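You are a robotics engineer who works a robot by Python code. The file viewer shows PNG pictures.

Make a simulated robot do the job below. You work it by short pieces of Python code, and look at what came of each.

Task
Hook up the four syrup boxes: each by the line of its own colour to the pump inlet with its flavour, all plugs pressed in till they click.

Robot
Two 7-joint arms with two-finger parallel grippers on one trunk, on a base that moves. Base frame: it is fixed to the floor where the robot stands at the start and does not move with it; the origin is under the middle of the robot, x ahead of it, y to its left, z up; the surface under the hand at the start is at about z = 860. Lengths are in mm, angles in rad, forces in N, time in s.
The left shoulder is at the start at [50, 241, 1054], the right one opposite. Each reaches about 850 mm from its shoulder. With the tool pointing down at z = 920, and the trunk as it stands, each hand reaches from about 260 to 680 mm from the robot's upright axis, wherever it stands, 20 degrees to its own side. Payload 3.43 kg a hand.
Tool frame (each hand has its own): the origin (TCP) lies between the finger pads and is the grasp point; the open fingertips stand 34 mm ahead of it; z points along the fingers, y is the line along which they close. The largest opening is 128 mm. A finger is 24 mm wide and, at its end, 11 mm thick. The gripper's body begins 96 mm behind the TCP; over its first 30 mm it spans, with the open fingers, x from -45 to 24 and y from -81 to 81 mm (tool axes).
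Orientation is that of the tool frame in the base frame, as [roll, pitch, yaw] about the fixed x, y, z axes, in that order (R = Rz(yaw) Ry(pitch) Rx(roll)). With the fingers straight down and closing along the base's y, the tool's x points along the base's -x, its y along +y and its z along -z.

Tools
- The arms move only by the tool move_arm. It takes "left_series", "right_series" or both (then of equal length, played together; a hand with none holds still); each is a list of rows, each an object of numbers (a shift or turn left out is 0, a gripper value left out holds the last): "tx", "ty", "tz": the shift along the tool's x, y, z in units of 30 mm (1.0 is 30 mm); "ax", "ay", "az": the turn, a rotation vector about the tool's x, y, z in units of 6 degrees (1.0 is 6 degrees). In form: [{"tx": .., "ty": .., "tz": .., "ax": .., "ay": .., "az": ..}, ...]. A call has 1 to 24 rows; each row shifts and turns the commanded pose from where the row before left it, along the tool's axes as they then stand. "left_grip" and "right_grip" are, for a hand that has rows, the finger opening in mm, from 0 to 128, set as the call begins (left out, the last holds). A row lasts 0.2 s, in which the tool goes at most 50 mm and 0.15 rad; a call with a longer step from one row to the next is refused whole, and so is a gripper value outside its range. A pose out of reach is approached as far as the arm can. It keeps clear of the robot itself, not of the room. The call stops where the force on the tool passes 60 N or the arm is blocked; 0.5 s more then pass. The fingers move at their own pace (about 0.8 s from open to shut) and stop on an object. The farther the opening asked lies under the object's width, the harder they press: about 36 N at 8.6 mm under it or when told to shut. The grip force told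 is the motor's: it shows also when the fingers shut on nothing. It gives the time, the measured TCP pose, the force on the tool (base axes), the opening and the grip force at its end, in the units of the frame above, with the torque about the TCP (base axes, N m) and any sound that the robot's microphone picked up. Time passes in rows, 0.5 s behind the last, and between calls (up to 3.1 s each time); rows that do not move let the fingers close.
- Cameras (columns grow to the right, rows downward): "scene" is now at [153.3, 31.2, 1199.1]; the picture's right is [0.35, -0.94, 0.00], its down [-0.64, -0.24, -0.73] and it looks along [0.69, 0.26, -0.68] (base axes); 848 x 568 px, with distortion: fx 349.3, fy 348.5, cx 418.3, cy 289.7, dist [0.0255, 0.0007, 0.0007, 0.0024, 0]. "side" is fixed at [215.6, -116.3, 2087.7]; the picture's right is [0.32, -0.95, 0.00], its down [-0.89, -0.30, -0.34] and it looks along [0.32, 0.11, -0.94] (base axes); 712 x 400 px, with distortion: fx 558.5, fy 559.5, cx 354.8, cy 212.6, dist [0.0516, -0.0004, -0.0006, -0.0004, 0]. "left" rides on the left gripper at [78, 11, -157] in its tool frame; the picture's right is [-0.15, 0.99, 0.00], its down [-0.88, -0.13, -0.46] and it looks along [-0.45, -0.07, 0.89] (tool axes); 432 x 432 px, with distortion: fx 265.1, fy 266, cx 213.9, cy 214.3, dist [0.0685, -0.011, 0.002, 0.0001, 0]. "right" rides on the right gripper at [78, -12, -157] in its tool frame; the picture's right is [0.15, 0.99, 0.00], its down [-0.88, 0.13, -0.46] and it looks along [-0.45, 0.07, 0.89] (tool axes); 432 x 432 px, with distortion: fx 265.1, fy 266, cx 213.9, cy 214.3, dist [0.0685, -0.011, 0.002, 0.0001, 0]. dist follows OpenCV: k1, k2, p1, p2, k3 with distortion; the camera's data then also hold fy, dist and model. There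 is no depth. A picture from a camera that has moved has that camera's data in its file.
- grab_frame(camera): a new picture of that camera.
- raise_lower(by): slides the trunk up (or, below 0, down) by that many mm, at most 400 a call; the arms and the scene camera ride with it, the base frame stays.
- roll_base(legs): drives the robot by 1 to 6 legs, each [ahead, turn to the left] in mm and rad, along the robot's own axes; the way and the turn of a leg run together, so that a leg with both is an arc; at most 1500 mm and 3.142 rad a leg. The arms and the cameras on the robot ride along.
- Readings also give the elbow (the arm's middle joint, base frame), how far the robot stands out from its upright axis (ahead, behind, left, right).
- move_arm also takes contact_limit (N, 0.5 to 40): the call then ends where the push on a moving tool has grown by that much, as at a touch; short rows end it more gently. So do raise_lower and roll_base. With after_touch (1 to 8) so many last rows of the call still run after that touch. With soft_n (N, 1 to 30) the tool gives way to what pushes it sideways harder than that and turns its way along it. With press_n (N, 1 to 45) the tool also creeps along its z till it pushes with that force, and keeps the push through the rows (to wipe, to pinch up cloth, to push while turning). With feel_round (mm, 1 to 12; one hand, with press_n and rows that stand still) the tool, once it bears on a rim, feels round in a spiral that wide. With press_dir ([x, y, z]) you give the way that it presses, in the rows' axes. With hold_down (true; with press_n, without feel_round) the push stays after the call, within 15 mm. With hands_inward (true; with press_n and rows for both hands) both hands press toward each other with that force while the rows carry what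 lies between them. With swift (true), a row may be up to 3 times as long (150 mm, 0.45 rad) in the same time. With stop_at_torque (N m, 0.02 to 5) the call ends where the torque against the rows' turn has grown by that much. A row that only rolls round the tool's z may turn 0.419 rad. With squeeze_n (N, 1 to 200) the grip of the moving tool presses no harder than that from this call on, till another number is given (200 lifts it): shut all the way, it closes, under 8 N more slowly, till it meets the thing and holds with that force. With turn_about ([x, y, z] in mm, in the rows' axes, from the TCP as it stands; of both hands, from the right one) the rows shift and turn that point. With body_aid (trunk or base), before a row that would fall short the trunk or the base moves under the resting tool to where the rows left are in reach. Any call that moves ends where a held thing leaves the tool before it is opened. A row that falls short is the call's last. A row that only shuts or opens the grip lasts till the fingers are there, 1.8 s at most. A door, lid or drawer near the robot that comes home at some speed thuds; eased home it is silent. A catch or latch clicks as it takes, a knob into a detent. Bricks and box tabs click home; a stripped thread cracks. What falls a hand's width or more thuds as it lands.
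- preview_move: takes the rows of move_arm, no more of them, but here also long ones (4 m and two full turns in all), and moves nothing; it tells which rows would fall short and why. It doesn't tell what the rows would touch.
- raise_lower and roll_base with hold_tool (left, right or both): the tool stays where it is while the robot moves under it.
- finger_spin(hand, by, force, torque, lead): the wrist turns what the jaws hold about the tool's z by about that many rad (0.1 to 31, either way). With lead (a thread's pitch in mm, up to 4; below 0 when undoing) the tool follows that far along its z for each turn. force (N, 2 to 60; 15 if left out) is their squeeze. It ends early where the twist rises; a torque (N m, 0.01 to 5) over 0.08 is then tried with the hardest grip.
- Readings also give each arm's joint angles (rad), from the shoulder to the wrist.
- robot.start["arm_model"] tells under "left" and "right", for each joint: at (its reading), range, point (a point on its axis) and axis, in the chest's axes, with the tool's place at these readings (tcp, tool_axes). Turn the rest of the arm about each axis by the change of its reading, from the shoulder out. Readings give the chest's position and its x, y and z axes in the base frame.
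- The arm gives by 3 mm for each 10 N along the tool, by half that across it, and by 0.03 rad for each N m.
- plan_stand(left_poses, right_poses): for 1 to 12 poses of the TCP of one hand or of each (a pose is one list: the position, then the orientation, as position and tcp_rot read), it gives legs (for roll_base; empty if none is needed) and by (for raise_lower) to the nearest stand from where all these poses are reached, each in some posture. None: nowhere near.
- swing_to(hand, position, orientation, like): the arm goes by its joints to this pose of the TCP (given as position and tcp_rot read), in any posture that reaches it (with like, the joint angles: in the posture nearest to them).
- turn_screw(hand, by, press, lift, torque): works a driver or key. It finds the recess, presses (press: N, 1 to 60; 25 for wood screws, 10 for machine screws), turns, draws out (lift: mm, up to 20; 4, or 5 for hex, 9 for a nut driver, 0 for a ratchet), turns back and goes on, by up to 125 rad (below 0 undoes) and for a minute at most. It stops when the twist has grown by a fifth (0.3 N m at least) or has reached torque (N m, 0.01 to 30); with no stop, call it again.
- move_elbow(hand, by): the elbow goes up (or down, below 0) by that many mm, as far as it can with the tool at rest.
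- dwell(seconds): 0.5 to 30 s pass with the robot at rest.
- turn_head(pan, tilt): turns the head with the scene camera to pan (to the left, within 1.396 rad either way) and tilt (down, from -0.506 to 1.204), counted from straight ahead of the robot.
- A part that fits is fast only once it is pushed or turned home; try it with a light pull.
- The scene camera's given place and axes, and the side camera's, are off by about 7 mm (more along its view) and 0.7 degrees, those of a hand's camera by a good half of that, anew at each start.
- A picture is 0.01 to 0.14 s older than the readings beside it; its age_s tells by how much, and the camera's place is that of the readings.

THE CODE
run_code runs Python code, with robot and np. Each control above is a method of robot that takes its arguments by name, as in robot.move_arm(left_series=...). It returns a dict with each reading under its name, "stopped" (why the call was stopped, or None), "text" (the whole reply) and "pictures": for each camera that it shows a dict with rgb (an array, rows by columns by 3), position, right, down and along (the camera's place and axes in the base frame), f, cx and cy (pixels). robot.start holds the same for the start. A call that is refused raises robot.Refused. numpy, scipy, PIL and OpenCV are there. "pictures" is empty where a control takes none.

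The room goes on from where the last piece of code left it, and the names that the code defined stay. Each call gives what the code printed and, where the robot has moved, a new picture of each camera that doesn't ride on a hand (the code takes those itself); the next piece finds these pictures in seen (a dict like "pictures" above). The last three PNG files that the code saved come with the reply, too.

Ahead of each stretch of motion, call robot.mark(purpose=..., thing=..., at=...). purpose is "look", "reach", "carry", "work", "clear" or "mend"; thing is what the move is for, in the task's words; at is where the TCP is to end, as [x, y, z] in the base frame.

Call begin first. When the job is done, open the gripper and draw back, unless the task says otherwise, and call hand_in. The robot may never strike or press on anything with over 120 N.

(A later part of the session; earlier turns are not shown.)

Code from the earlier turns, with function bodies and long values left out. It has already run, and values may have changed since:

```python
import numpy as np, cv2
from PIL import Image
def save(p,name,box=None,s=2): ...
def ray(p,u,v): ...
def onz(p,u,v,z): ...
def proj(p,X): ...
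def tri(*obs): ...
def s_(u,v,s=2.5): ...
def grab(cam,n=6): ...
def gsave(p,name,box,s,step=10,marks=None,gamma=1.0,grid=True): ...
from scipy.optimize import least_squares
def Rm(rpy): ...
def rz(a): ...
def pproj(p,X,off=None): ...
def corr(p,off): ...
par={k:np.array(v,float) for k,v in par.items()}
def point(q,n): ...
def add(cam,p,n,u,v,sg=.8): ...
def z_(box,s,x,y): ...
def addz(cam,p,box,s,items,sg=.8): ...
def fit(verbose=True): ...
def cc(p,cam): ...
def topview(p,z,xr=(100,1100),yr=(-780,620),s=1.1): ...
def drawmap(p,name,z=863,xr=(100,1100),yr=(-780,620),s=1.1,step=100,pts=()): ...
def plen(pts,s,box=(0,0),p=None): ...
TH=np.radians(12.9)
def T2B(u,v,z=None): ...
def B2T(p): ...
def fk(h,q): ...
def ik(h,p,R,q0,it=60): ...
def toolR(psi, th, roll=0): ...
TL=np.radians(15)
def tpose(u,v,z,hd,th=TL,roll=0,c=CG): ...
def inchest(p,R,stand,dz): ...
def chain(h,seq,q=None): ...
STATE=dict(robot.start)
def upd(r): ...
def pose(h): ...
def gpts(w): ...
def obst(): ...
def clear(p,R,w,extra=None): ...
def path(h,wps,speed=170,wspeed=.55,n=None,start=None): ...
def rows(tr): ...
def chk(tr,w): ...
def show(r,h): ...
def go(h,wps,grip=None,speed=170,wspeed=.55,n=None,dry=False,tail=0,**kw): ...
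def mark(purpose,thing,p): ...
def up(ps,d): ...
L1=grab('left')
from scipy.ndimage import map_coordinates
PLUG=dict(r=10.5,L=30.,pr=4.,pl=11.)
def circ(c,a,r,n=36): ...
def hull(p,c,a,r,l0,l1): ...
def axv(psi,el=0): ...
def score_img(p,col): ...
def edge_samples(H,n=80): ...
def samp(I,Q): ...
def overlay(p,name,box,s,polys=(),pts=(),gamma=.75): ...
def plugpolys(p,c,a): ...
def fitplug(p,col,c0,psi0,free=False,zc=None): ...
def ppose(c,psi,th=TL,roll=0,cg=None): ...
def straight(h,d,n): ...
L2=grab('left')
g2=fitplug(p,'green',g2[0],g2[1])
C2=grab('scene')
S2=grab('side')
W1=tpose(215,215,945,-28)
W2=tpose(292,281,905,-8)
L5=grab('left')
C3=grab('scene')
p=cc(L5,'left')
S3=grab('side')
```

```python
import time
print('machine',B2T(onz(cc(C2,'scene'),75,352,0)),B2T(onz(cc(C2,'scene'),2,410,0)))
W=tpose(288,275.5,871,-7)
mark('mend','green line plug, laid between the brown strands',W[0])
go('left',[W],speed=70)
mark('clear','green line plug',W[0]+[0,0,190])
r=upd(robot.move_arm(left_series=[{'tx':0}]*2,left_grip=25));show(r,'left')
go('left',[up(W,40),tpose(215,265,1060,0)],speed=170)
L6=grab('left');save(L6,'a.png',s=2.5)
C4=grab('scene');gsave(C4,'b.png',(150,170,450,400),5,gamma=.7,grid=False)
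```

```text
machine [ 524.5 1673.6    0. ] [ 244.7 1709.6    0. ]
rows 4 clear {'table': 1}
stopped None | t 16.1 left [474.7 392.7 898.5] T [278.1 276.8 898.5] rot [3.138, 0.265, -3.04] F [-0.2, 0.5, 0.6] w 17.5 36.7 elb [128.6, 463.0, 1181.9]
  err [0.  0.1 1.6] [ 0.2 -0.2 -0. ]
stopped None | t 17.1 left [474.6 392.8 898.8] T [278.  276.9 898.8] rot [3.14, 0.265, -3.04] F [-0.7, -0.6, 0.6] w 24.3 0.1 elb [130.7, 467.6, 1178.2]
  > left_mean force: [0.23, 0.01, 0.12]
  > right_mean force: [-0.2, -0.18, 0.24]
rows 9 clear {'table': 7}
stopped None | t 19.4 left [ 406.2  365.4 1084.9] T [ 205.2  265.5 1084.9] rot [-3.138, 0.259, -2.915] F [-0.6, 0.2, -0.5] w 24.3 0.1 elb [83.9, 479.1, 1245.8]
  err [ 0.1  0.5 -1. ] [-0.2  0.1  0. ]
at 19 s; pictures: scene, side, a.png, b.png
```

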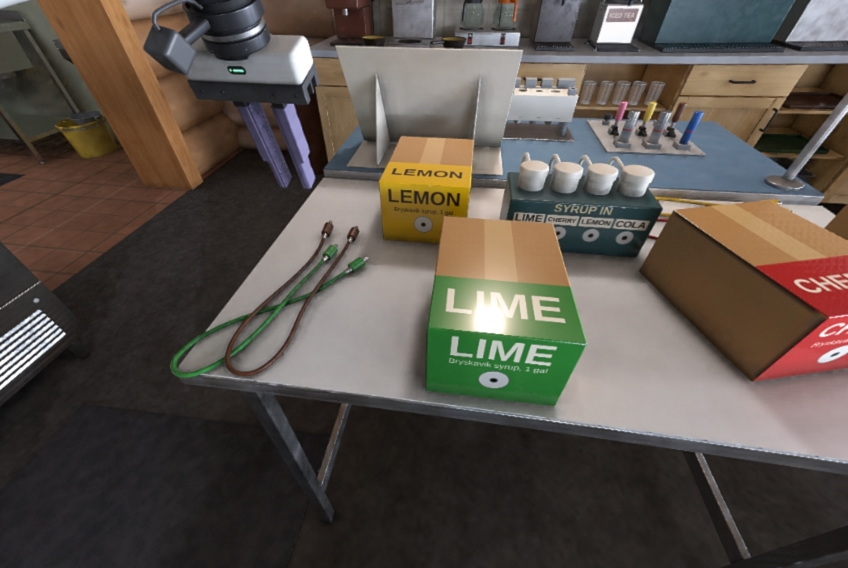

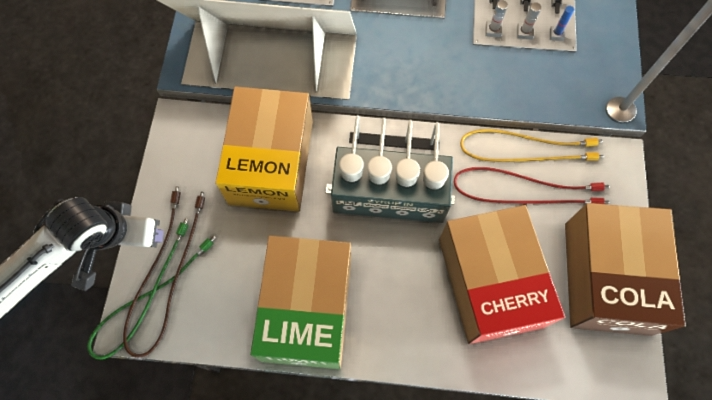

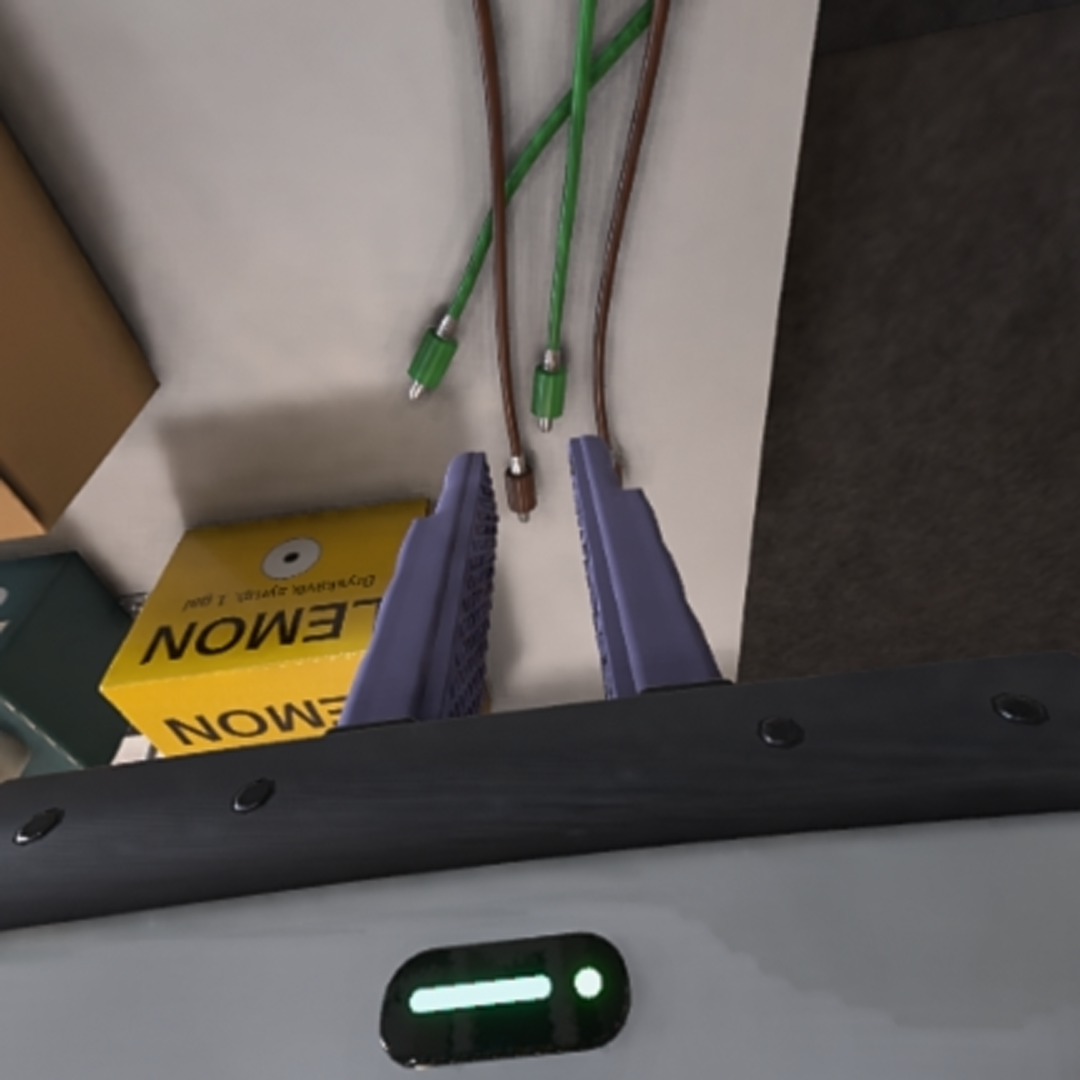

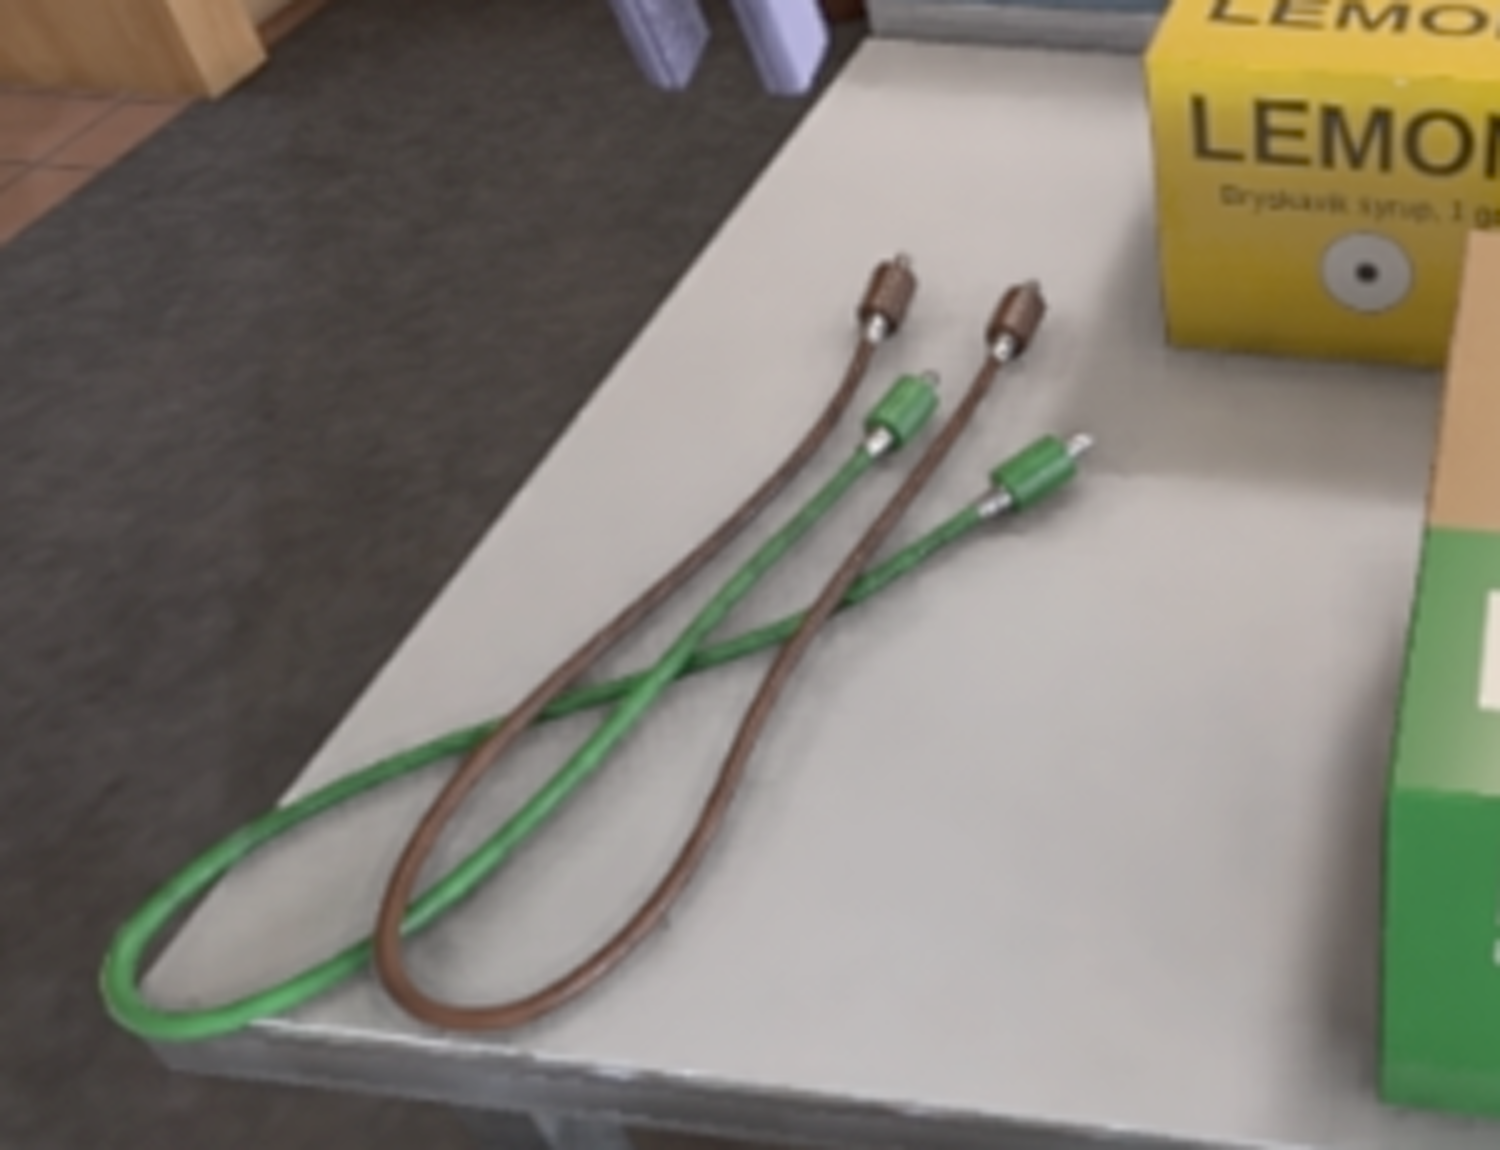

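```python
def basepose(): x,y,h=STATE['robot x, y, heading'];return np.array([x,y]),h
def stand(): p,h=basepose();return np.r_[B2T(p),np.degrees(h-TH)]
wrap=lambda a:(a+np.pi)%(2*np.pi)-np.pi
def legs_to(u,v,hd,back=False):
    p,h=basepose();d=T2B(u,v)-p;a=np.arctan2(d[1],d[0])+(np.pi if back else 0);L=np.linalg.norm(d)*(-1 if back else 1)
    return [[0,float(wrap(a-h))],[float(L),0],[0,float(wrap(np.radians(hd)+TH-a))]]
def ride(h,st):
    p,hd=basepose();q=pose(h)[0];return np.r_[T2B(*st[:2])+(rz(np.radians(st[2])+TH-hd)[:2,:2]@(q[:2]-p)),q[2]]
p=cc(L6,'left');b2=fitplug(p,'brown',T2B(380,264),np.radians(15)+TH)
Sx=cc(grab('side'),'side');fitplug(Sx,'brown',T2B(380,264),np.radians(15)+TH);b1=fitplug(Sx,'brown',T2B(378,312),np.radians(15)+TH)
Cx=cc(C4,'scene');fitplug(Cx,'brown',T2B(380,264),np.radians(15)+TH);fitplug(Cx,'brown',T2B(378,312),np.radians(15)+TH)
s7=(-243,160,13)
ql=np.array(STATE['left_joint angles']);qr=np.array(STATE['right_joint angles'])
chain('left',[('b1 up',s7,90,up(ppose(*b1),60)),('b1',s7,90,ppose(*b1)),('aside',s7,90,tpose(325,480,930,35))],ql)
chain('right',[('b2 up',s7,90,up(ppose(*b2),60)),('b2',s7,90,ppose(*b2))],qr)
print(clear(*ppose(*b2),30),clear(*ppose(*b2,roll=np.radians(4)),30))
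print(stand(),legs_to(*s7))
```

```text
brown c [583.4 412.  869. ] T [388.3 271.4 869. ] hd 3.2 r,L 9.3 27.0
brown c [559.9 379.8 869. ] T [358.2 245.2 869. ] hd -1.2 r,L 9.3 27.0
brown c [553.4 438.7 869. ] T [365.1 304.1 869. ] hd 3.4 r,L 9.3 27.0
brown c [560.1 380.4 869. ] T [358.5 245.8 869. ] hd 0.6 r,L 9.3 27.0
brown c [556.2 440.  869. ] T [368.1 304.7 869. ] hd 7.4 r,L 9.3 27.0
b1 up        err   0.0 q [ 1.79  0.05 -1.84  1.    1.71 -1.29  0.77] tcp [ 614.7    5.3 -186.7] reach 554 elb [354.3 238.9  62.2]
b1           err   0.0 q [ 1.7   0.05 -1.89  1.01  1.66 -1.19  0.8 ] tcp [ 614.7    5.3 -246.7] reach 553 elb [358.9 237.9  32.9]
aside        err   0.0 q [ 1.87  0.41 -1.95  1.25  1.67 -1.32  1.19] tcp [ 616.1  180.3 -186.9] reach 518 elb [330.7 348.8  78.3]
b2 up        err   0.0 q [ 1.78  0.03 -1.84  0.91 -1.47  1.36 -2.1 ] tcp [ 630.   -31.7 -186.7] reach 566 elb [ 355.  -231.1   57.7]
b2           err   0.0 q [ 1.68  0.03 -1.89  0.92 -1.52  1.26 -2.07] tcp [ 630.   -31.7 -246.7] reach 565 elb [ 359.1 -230.7   28.3]
{'table': np.float64(0.49149260938793304), 'lime': 154.51168898636377, 'lemon': 7.589049461932498, 'cherry': 501.31867173956874, 'cola': 788.36085488011, 'pump': 253.60471850440368, 'heads': 263.9012683086921} {'table': np.float64(-1.370475100414069), 'lime': 163.6850615693633, 'lemon': 17.80941985067501, 'cherry': 509.43191196498714, 'cola': 796.5174917249938, 'pump': 262.0588675605615, 'heads': 272.63881945651576}
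[-403.9   27.3  -13. ] [[0, 0.9160695371882239], [208.56500030996548, 0], [0, -0.46302926092169283]]
at 19 s; pictures: none, as the robot has not moved
```

```python
b2=(np.r_[T2B(358.4,245.5),869],np.radians(0)+TH);b1=(np.r_[T2B(366.5,304.4),869],np.radians(5.5)+TH)
s7=(-255,150,13)
mark('reach','brown line plugs',ride('left',s7))
r=upd(robot.roll_base(legs=legs_to(*s7)));show(r,'left');print(stand())
G=ppose(*b1);mark('reach','brown line plug (left)',up(G,50)[0])
go('left',[up(G,50)],grip=32)
L7=grab('left');p=cc(L7,'left');b1=fitplug(p,'brown',*b1);b2n=fitplug(p,'brown',*b2)
overlay(p,'a.png',(120,100,300,250),7,plugpolys(p,b1[0],axv(b1[1]))+plugpolys(p,b2n[0],axv(b2n[1])))
```

```text
stopped None | t 25.0 left [ 304.8  716.8 1082. ] T [ 184.8  630.7 1082. ] rot [-3.138, 0.262, -2.458] F [0.0, -0.6, -0.1] w 24.3 0.2 elb [-37.2, 677.7, 1250.0]
[-254.7  152.1   13.4]
rows 15 clear {'table': 51}
stopped None | t 28.4 left [545.5 435.3 945.6] T [356.6 302.5 945.6] rot [-3.14, 0.257, -2.819] F [0.1, 0.4, -0.5] w 32.6 0.1 elb [204.0, 512.3, 1195.3]
  err [ 0.6 -0.8 -0.5] [-0.2  0.2  0.1]
brown c [552.6 438.6 869. ] T [364.3 304.2 869. ] hd -1.0 r,L 9.3 27.0
brown c [558.3 380.4 869. ] T [356.8 246.2 869. ] hd -4.9 r,L 9.3 27.0
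at 28 s; pictures: scene, side, a.png
```

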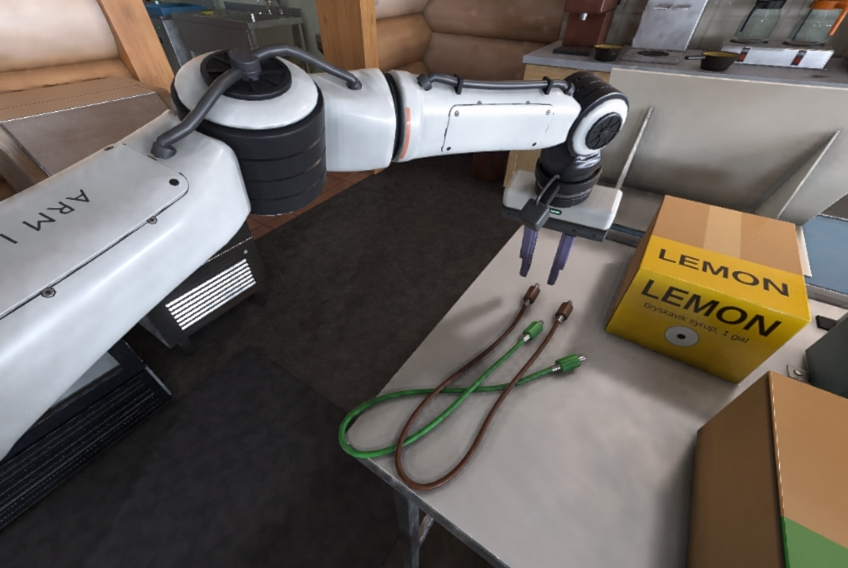

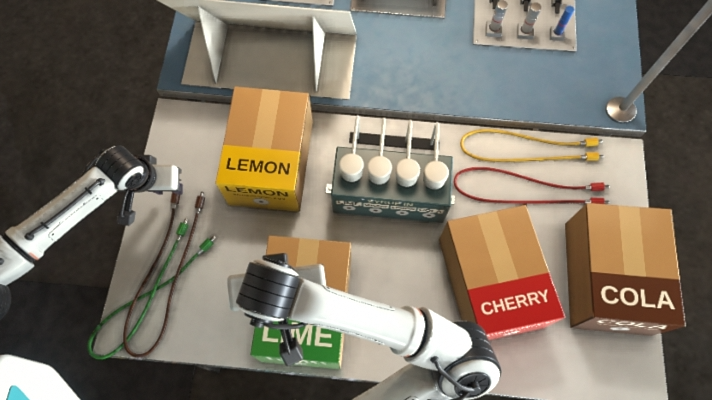

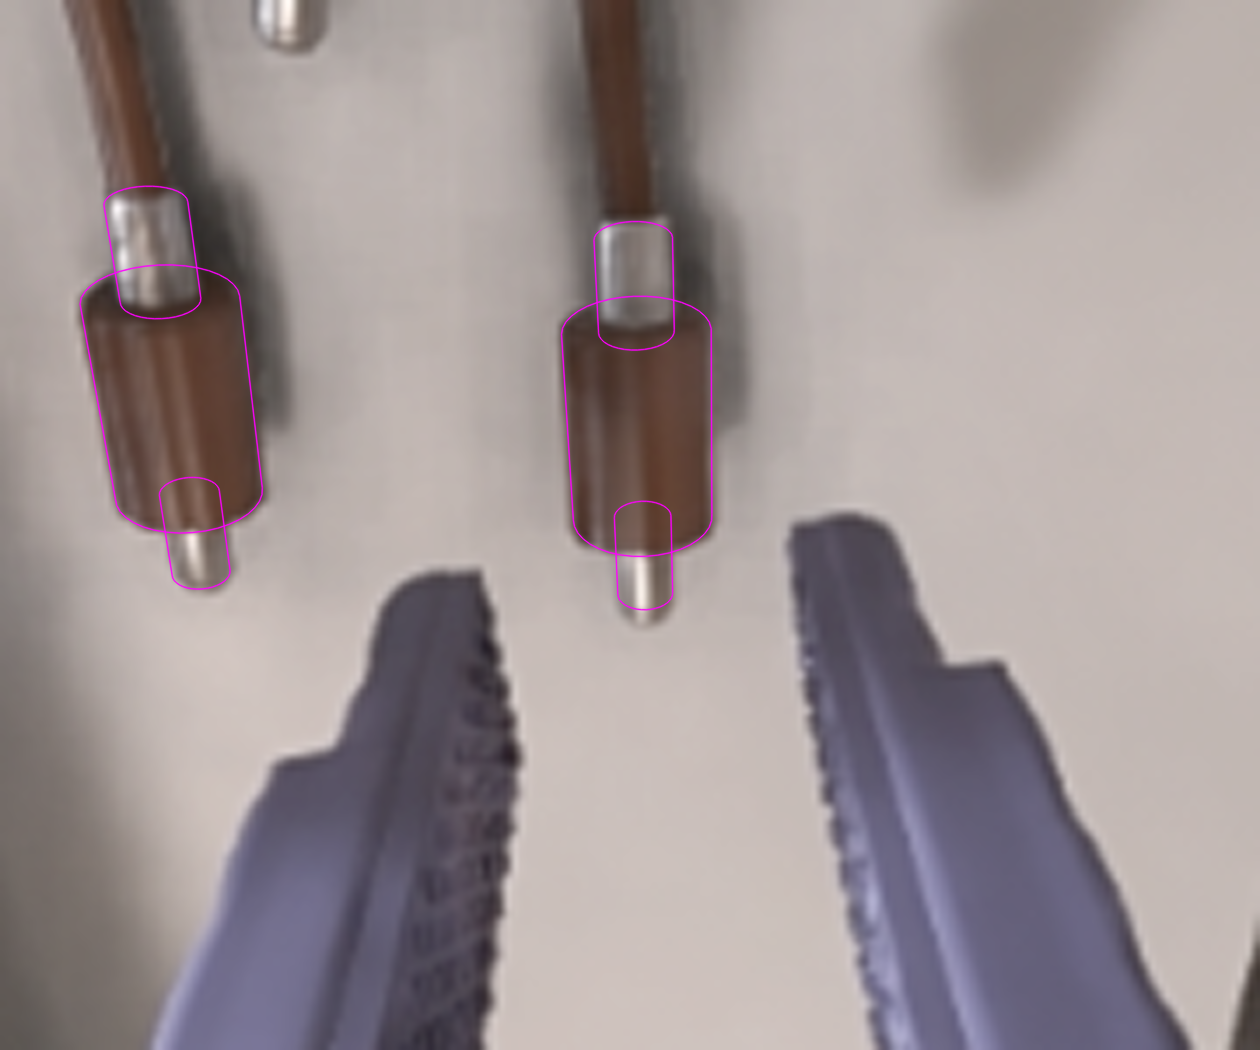

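```python
C5=grab('scene');p=cc(C5,'scene')
overlay(p,'b.png',(505,270,595,350),14,plugpolys(p,b1[0],axv(b1[1]))+plugpolys(p,b2n[0],axv(b2n[1])))
gsave(C5,'c.png',(505,270,595,350),14,gamma=.75,grid=False)
```

```text
at 28 s; pictures: b.png, c.png
```

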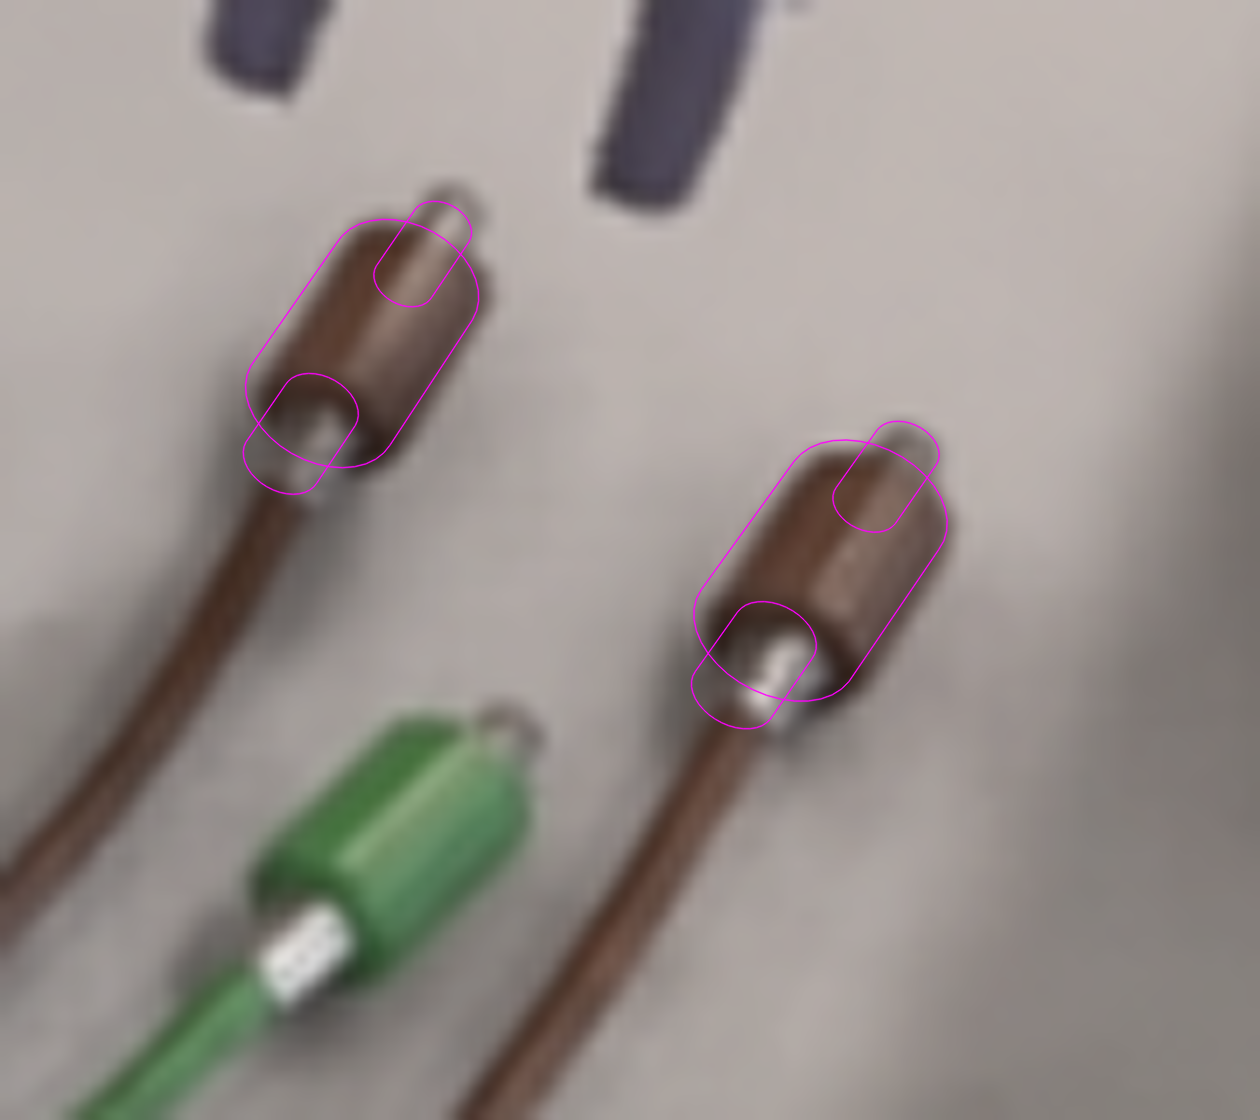

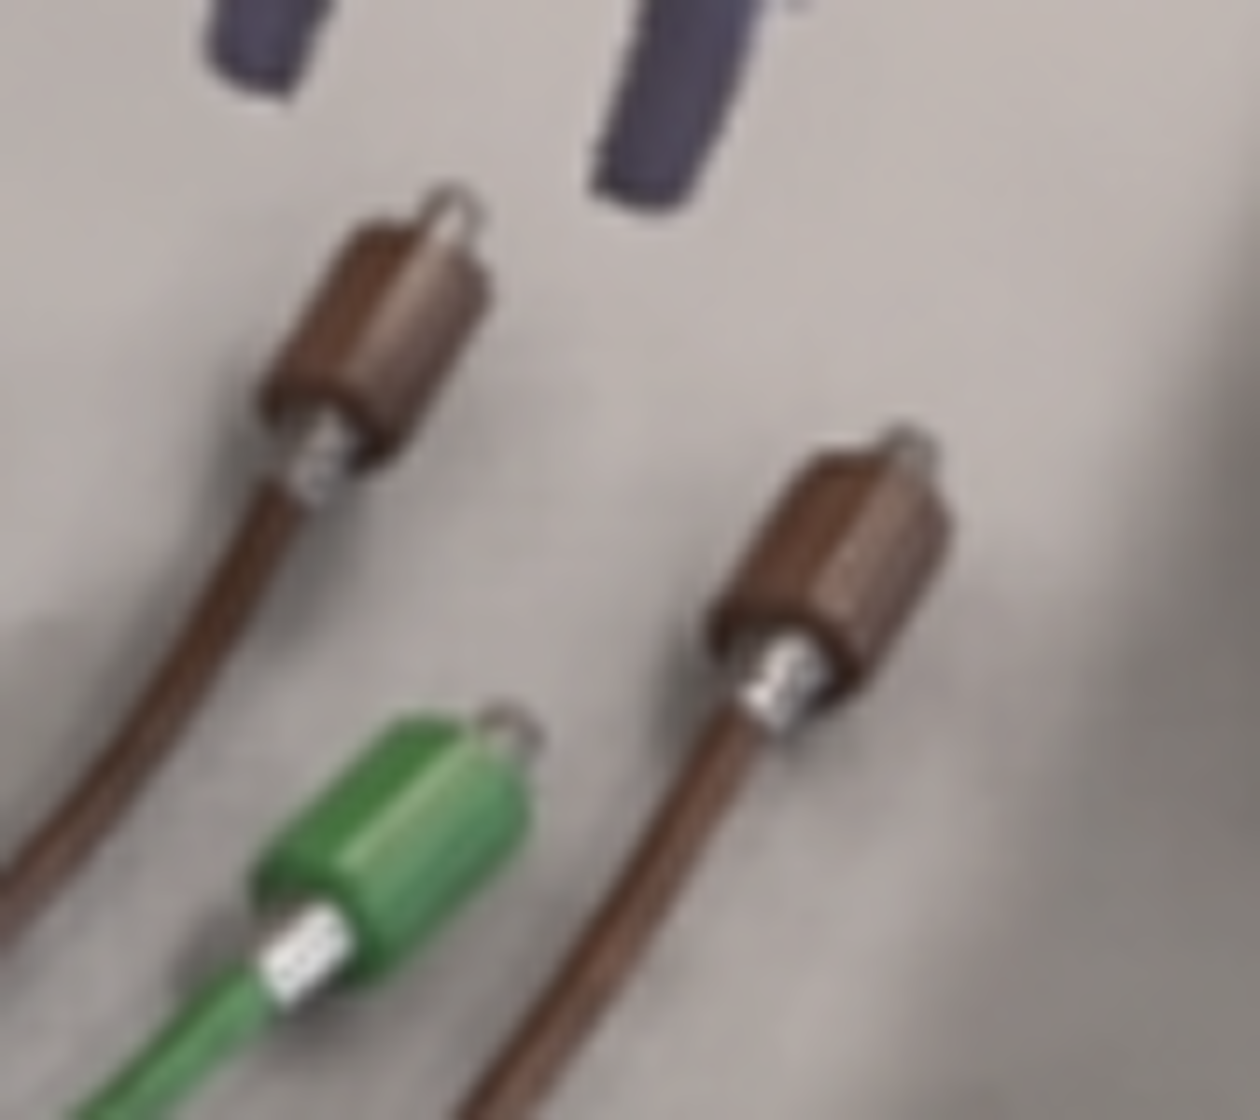

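```python
def strip(p,c,a,half=14,lo=-34,hi=34,s=12):
    # rectified strip along the plug's projected axis; returns image and pixel function
    A,B=pproj(p,np.array([c-a*10,c+a*10]));o=pproj(p,c)[0];d=(B-A)/np.linalg.norm(B-A);n=np.array([d[1],-d[0]])
    t=np.arange(lo,hi,1/s);k=np.arange(-half,half,1/s);K,T=np.meshgrid(k,t)
    X=(o[0]+T*d[0]+K*n[0]).astype(np.float32);Y=(o[1]+T*d[1]+K*n[1]).astype(np.float32)
    im=cv2.remap((255*(p['rgb']/255.)**.7).astype(np.uint8),X,Y,cv2.INTER_CUBIC)
    for tt in range(lo,hi):
        y=int((tt-lo)*s);cv2.line(im,(0,y),(14 if tt%5==0 else 6,y),(0,255,255),1)
        if tt%5==0: cv2.putText(im,str(tt),(16,y+4),0,.4,(0,255,255),1)
    return im,(o,d,n)
def profile(p,col,fr,lo=-34,hi=34):
    o,d,n=fr;t=np.arange(lo,hi,.1);I=score_img(p,col);Lm=p['rgb'].astype(float).mean(2)
    f=lambda J:np.mean([map_coordinates(J,[(o[1]+t*d[1]+k*n[1]),(o[0]+t*d[0]+k*n[0])],order=3) for k in(-1,0,1)],0)
    return t,f(I),f(Lm)
def stripplot(p,col,c,a,s=12):
    im,fr=strip(p,c,a,s=s);t,sc,lm=profile(p,col,fr);pad=np.full((im.shape[0],130,3),255,np.uint8);y=((t+34)*s).astype(int)
    cv2.polylines(pad,[np.stack([(15+sc/sc.max()*105).astype(int),y],1)],False,(255,0,0),1);cv2.polylines(pad,[np.stack([(lm/2).astype(int),y],1)],False,(0,0,0),1)
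    for tt in range(-30,34,5): cv2.line(pad,(0,(tt+34)*s),(130,(tt+34)*s),(200,200,255),1)
    return np.hstack([im,pad]),fr
VIEWS=[(cc(L1,'left'),'green',g2),(cc(L2,'left'),'green',g2),(cc(L7,'left'),'brown',b1),(cc(L7,'left'),'brown',b2n)]
outs=[stripplot(p,col,g[0],axv(g[1])) for p,col,g in VIEWS]
Image.fromarray(np.hstack([o[0] for o in outs])).save('a.png')
```

```text
at 28 s; pictures: a.png
```

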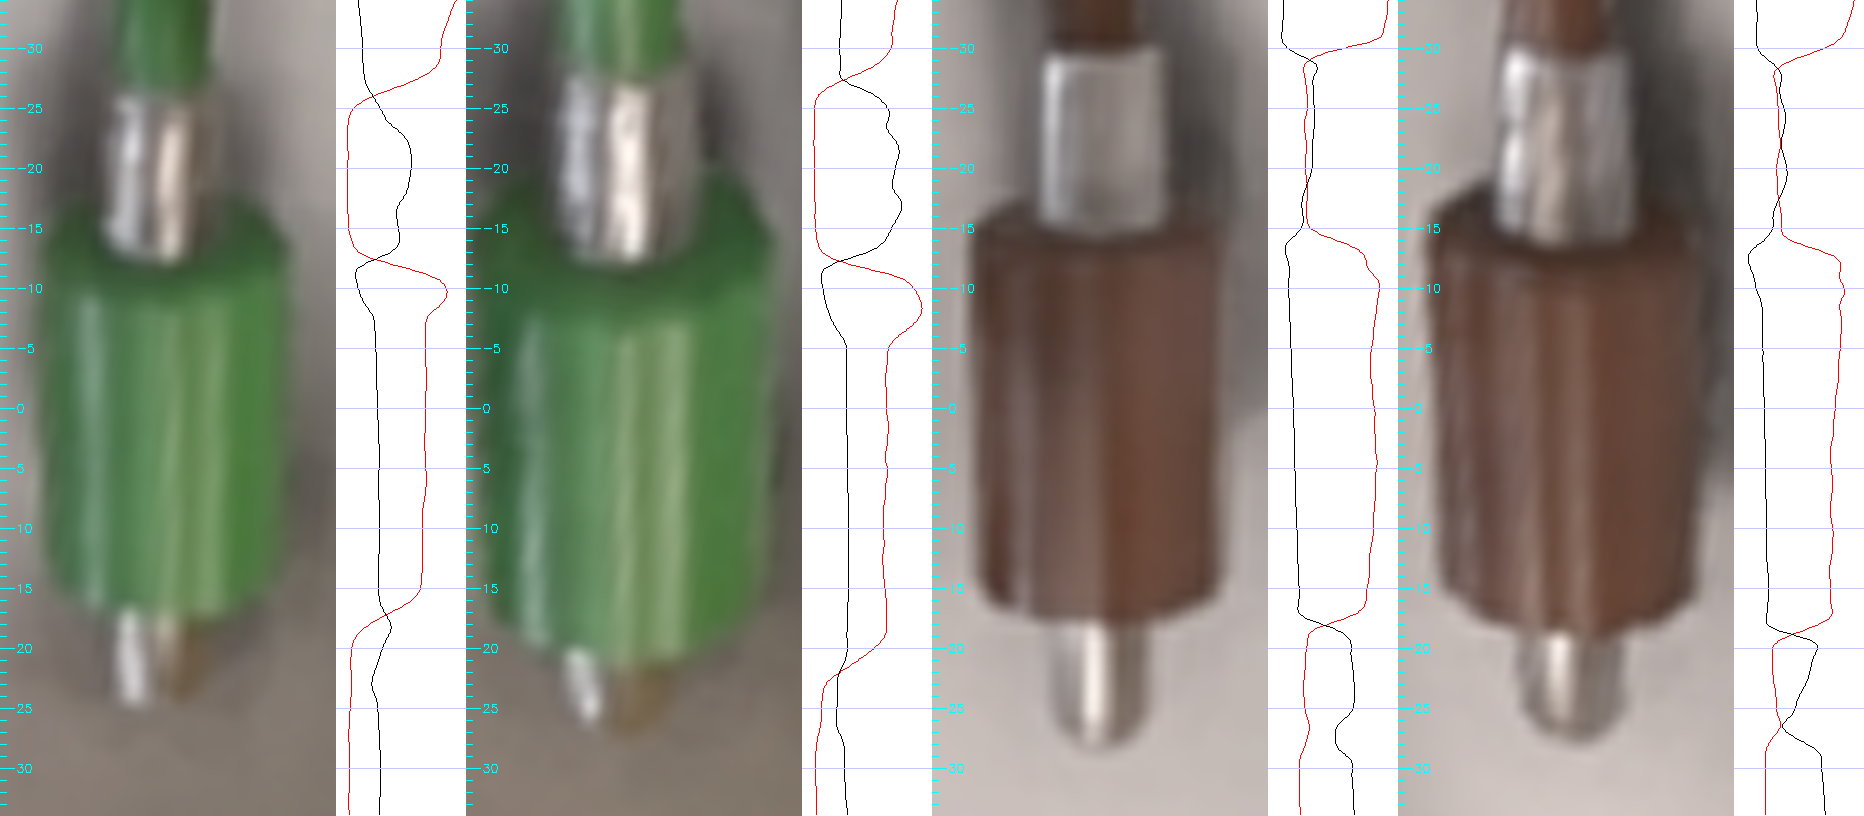

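```python
def lm_model(p,fr,c,a,d):
    o,dd,n=fr;L,Lf,rf,Lp=d;r=PLUG['r'];pr=PLUG['pr']
    v=p['position']-c;b=v-a*(v@a);b/=np.linalg.norm(b)
    X=np.array([c-a*(L/2+Lf)+b*rf,c-a*L/2+b*rf,c-a*L/2+b*r,c+a*L/2+b*r])
    s=c+a*(L/2+Lp-pr);vv=p['position']-s;vv/=np.linalg.norm(vv);e=a-vv*(a@vv);e/=np.linalg.norm(e)
    return (pproj(p,np.vstack([X,s+e*pr]))-o)@dd
LM=[[-26.5,-12.4,-9,17,25],[-27.5,-12.3,-6.5,21.3,27.3],[-29.7,-14.6,-12.5,17.9,28.7],[-29.5,-13.8,-11.3,18.7,28.1]]
SG=np.array([.3,.3,.6,.3,.4])
def ontable(g,ds,el,L):
    a=axv(g[1],el);c=g[0]+axv(g[1])*ds;c=c.copy();c[2]=par['z0'][0]+PLUG['r']*np.cos(el)+L/2*abs(np.sin(el));return c,a
def res(x):
    d=x[:4];out=[]
    for (p,col,g),o,lm,(ds,el) in zip(VIEWS,outs,LM,[(x[4],x[10]),(x[5],x[10]),(x[6],x[7]),(x[8],x[9])]):
        out.append((lm_model(p,o[1],*ontable(g,ds,el,d[0]),d)-lm)/SG)
    return np.r_[np.concatenate(out),(x[2]-4.7)/.3,x[10]/.01]
s=least_squares(res,[27,13,4.7,13,0,0,0,.1,0,.05,.001]);print(s.x[:4],s.x[[4,5,6,8]],np.degrees(s.x[[7,9,10]]));print(s.fun.round(1))
DIM=s.x[:4].copy()
```

```text
[27.5 12.8  4.3 14.5] [-1.  -0.5 -1.9 -1. ] [10.4  3.9  0. ]
[-0.  -0.1 -1.1  0.8  0.   0.7  1.2 -2.1 -1.2  0.4 -0.7  0.7 -0.1  0.4 -0.3  0.1 -0.1 -0.   0.1 -0.  -1.4  0. ]
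at 28 s; pictures: none, as the robot has not moved
```

```python
PLUG.update(L=27.5,pl=14.5)
def sock(name):
    if isinstance(name,int): return point(par,('pump','h',name)),np.radians(par['pump'][2])
    return point(par,(name,'h')),np.radians(par[name][2])
def spose(name,gap,th=TL,roll=0,cg=None):
    # gap: body front face to socket face
    h,psi=sock(name);return ppose(h-axv(psi)*(gap+PLUG['L']/2),psi,th,roll,cg)
print([B2T(point(par,('cherry',1,1,1))),B2T(sock(3)[0]),B2T(sock(0)[0]),B2T(point(par,('lime',1,-1,1)))])
for nm in(3,0):
  for th in(5,10,15):
    for ro in(0,10,20):
        a=clear(*spose(nm,22,np.radians(th),np.radians(ro)),17.5);b=clear(*spose(nm,0,np.radians(th),np.radians(ro)),27)
        print(nm,th,ro,{k:round(v) for k,v in a.items() if v<30},{k:round(v) for k,v in b.items() if v<30})
```

```text
[array([ 321.5, -313.9,  988. ]), array([ 365. , -283.2,  902.5]), array([ 365.3, -102.6,  902.5]), array([ 255.9, -117.4,  988. ])]
3 5 0 {'cherry': -3, 'pump': 26, 'heads': 27} {'cherry': 2, 'pump': 4, 'heads': 7}
3 5 10 {'cherry': 9, 'pump': 26, 'heads': 27} {'cherry': 8, 'pump': 4, 'heads': 5}
3 5 20 {'table': 30, 'cherry': 11, 'pump': 26, 'heads': 27} {'table': 28, 'cherry': 14, 'pump': 4, 'heads': 5}
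3 10 0 {'cherry': -1, 'pump': 26} {'cherry': -5, 'pump': 4, 'heads': 18}
3 10 10 {'cherry': 8, 'pump': 26} {'cherry': 6, 'pump': 4, 'heads': 16}
3 10 20 {'table': 29, 'cherry': 10, 'pump': 26} {'table': 27, 'cherry': 12, 'pump': 4, 'heads': 16}
3 15 0 {'cherry': -2, 'pump': 26} {'cherry': -6, 'pump': 4, 'heads': 26}
3 15 10 {'cherry': 9, 'pump': 26} {'table': 30, 'cherry': 5, 'pump': 4, 'heads': 26}
3 15 20 {'table': 27, 'cherry': 10, 'pump': 26} {'table': 26, 'cherry': 10, 'pump': 4, 'heads': 26}
0 5 0 {'pump': 26, 'heads': 27} {'pump': 4, 'heads': 7}
0 5 10 {'lemon': 30, 'pump': 26, 'heads': 27} {'lemon': 30, 'pump': 4, 'heads': 6}
0 5 20 {'table': 30, 'lemon': 7, 'pump': 26, 'heads': 27} {'table': 28, 'lemon': 7, 'pump': 4, 'heads': 6}
0 10 0 {'pump': 26} {'pump': 4, 'heads': 18}
0 10 10 {'pump': 26} {'pump': 4, 'heads': 17}
0 10 20 {'table': 29, 'lime': 26, 'lemon': 15, 'pump': 26} {'table': 27, 'lemon': 9, 'pump': 4, 'heads': 17}
0 15 0 {'pump': 26} {'pump': 4, 'heads': 26}
0 15 10 {'lime': 20, 'pump': 26} {'table': 30, 'pump': 4, 'heads': 26}
0 15 20 {'table': 27, 'lime': 16, 'lemon': 25, 'pump': 26} {'table': 26, 'lemon': 10, 'pump': 4, 'heads': 26}
at 28 s; pictures: none, as the robot has not moved
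```

```python
def grasp(h,c,psi,el,th=TL,roll=0,cg=None,via=True):
    G=ppose(c,psi,th+el,roll,cg)
    while clear(*G,20)['table']<0.3: G=up(G,.1)
    p0=pose(h)[0];wp=[up(G,.45*(p0[2]-G[0][2])),G] if via else [G]
    go(h,wp,speed=90);return G
def shut(h,G):
    d=G[0]-pose(h)[0];r=upd(robot.move_arm(**{h+'_series':straight(h,d,1),h+'_grip':0}));show(r,h);return r
c1,a1=ontable(b1,s.x[6],s.x[7],27.5)
mark('reach','brown line plug (left)',ppose(c1,b1[1],TL+s.x[7])[0])
G=grasp('left',c1,b1[1],s.x[7]);el1=s.x[7]
L8=grab('left');p=cc(L8,'left');overlay(p,'a.png',(160,130,280,250),9,plugpolys(p,c1,a1))
```

```text
rows 5 clear {'table': 1, 'lemon': 46}
stopped None | t 29.8 left [536.8 434.8 899.4] T [348.  304.  899.4] rot [3.138, 0.442, -2.935] F [0.8, 0.0, -0.9] w 32.6 0.0 elb [181.2, 552.2, 1190.6]
  err [ 0.8 -0.3  3.3] [0.2 0.1 0. ]
at 30 s; pictures: scene, side, a.png
```

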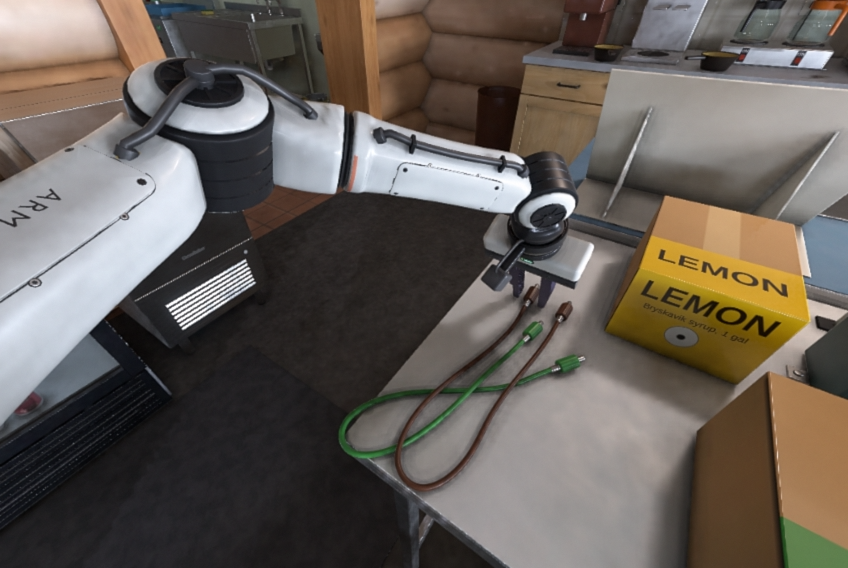

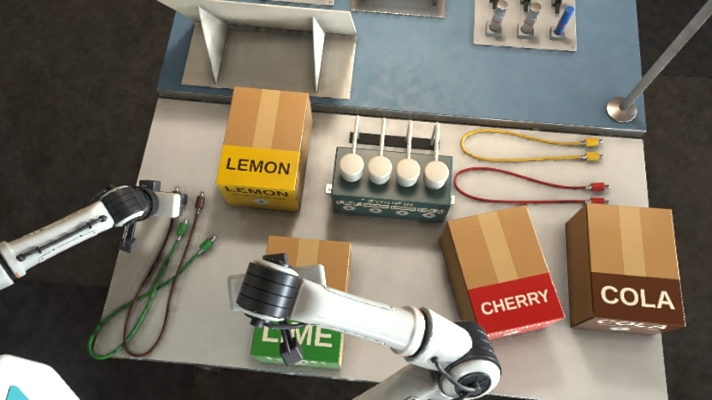

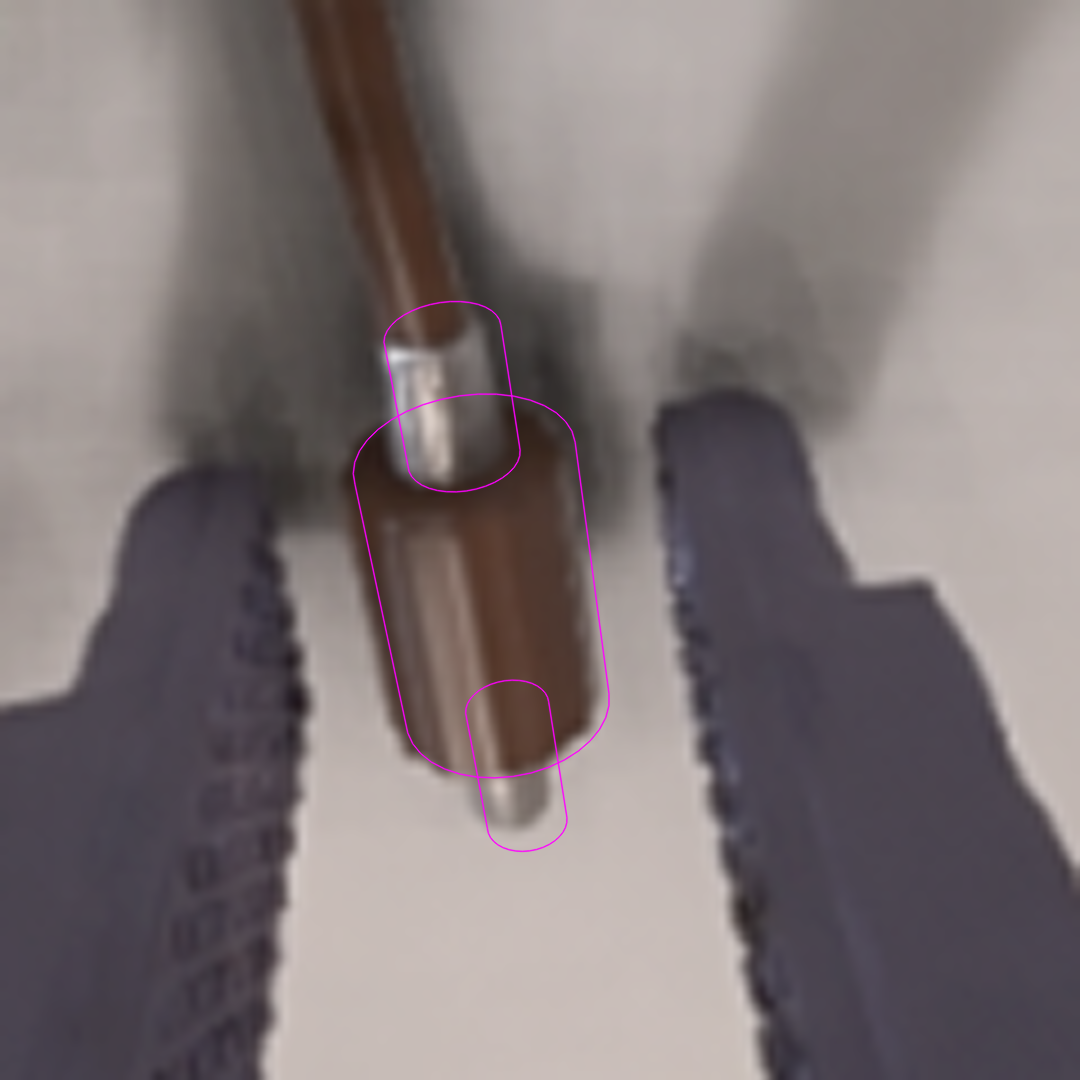

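```python
def settle(h,G,tol=.8):
    d=G[0]-pose(h)[0]
    if np.linalg.norm(d)>tol:
        r=upd(robot.move_arm(**{h+'_series':rows([pose(h),G])}));print('settle',d,'->',G[0]-pose(h)[0],STATE[h+'_ft_force'])
def shut(h):
    r=upd(robot.move_arm(**{h+'_series':[{'tx':0}],h+'_grip':0}));show(r,h);return r
settle('left',G);shut('left')
def inhand(h,p,c,a): 
    q,R=pose(h);return R.T@(c-q),R.T@a
def held(h,hc=None):
    q,R=pose(h);c,a=hc or HOLD[h];return q+R@c,R@a
HOLD={}
L9=grab('left');p=cc(L9,'left');HOLD['left']=inhand('left',p,c1,a1);print(HOLD['left'])
HOLD['left'][0][1]=0
im,fr=stripplot(p,'brown',*held('left'));print(lm_model(p,fr,*held('left'),DIM));Image.fromarray(im).save('a.png')
```

```text
settle [-0.8  0.3 -3.3] -> [ 1.1 -1.9 -0.6] [1.0, -0.1, -0.6]
stopped None | t 31.0 left [534.8 437.1 896.7] T [346.6 306.7 896.7] rot [-3.137, 0.447, -2.93] F [0.5, 0.6, 0.3] w 17.4 35.9 elb [181.1, 558.5, 1188.0]
  > left_mean force: [-0.13, -0.03, 0.39]
  > right_mean force: [-0.04, -0.35, -0.1]
(array([-3.3, -2.1, 29.8]), array([-1. , -0. ,  0.3]))
[-25.8 -10.9  -6.7  21.2  27.3]
at 31 s; pictures: scene, side, a.png
```

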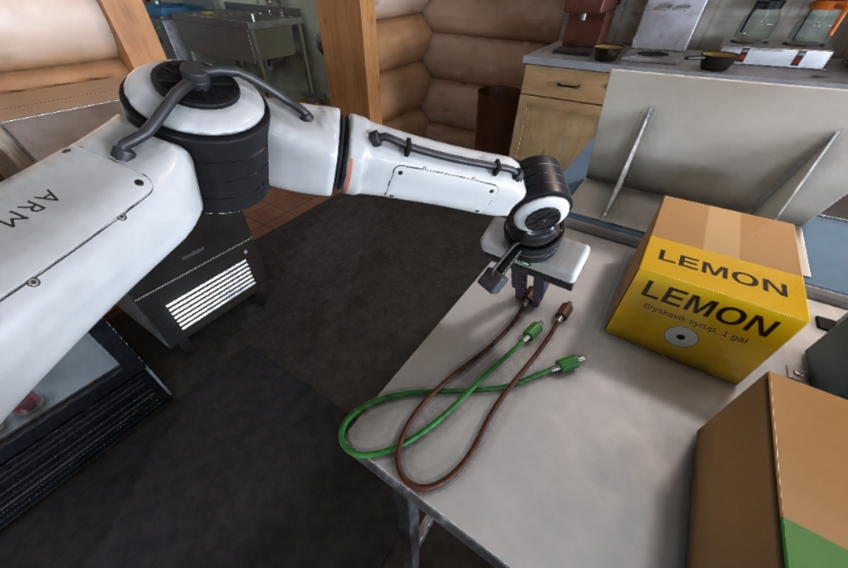

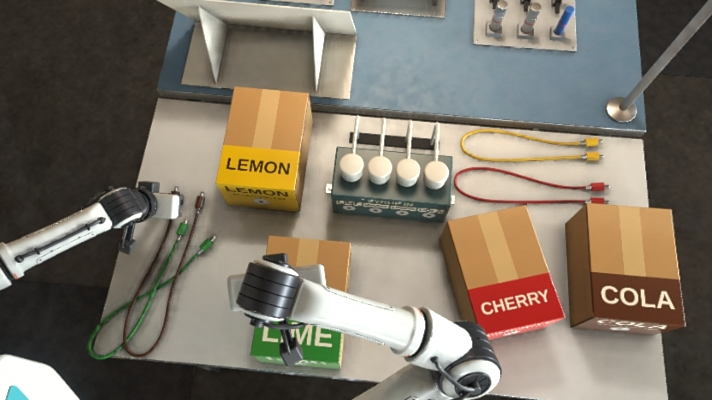

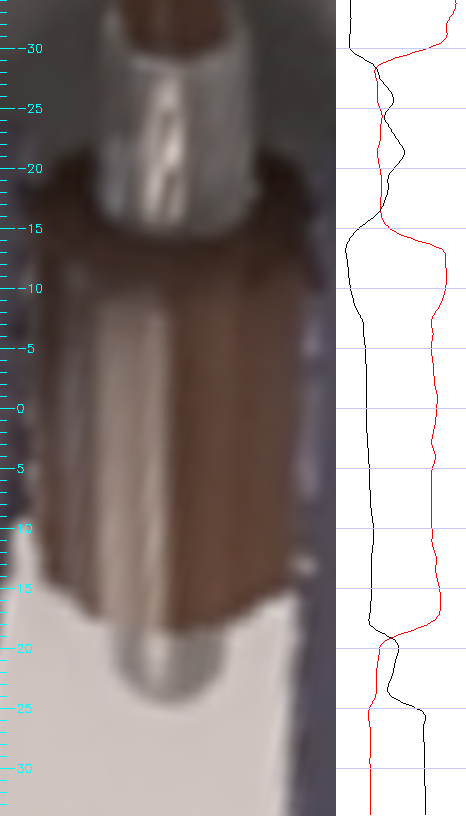

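```python
def fingerpolys(p,h,w=None):
    q,R=pose(h);w=w or STATE[h+'_gripper_width'];out=[]
    for sy in(-1,1):
        X=np.array([(x,sy*(w/2+t),z) for x in(-12,12) for t in(0,11) for z in(34,-5)]);out.append(cv2.convexHull(pproj(p,q+X@R.T).astype(np.float32))[:,0])
    return out
C6=grab('scene');p=cc(C6,'scene')
overlay(p,'a.png',(505,270,595,350),14,plugpolys(p,*held('left'))+fingerpolys(p,'left')+plugpolys(p,b2n[0],axv(b2n[1])),gamma=.55)
gsave(C6,'b.png',(505,270,595,350),14,gamma=.55,grid=False)
p=cc(L9,'left');overlay(p,'c.png',(160,130,280,250),9,plugpolys(p,*held('left'))+fingerpolys(p,'left'),gamma=.6)
print(C5['position'],C6['position'],L8['position'],L9['position'])
```

```text
[ 107.6  247.7 1291.9] [ 107.7  247.8 1293. ] [ 400.   416.3 1007.9] [ 396.7  419.4 1002.1]
at 31 s; pictures: a.png, b.png, c.png
```

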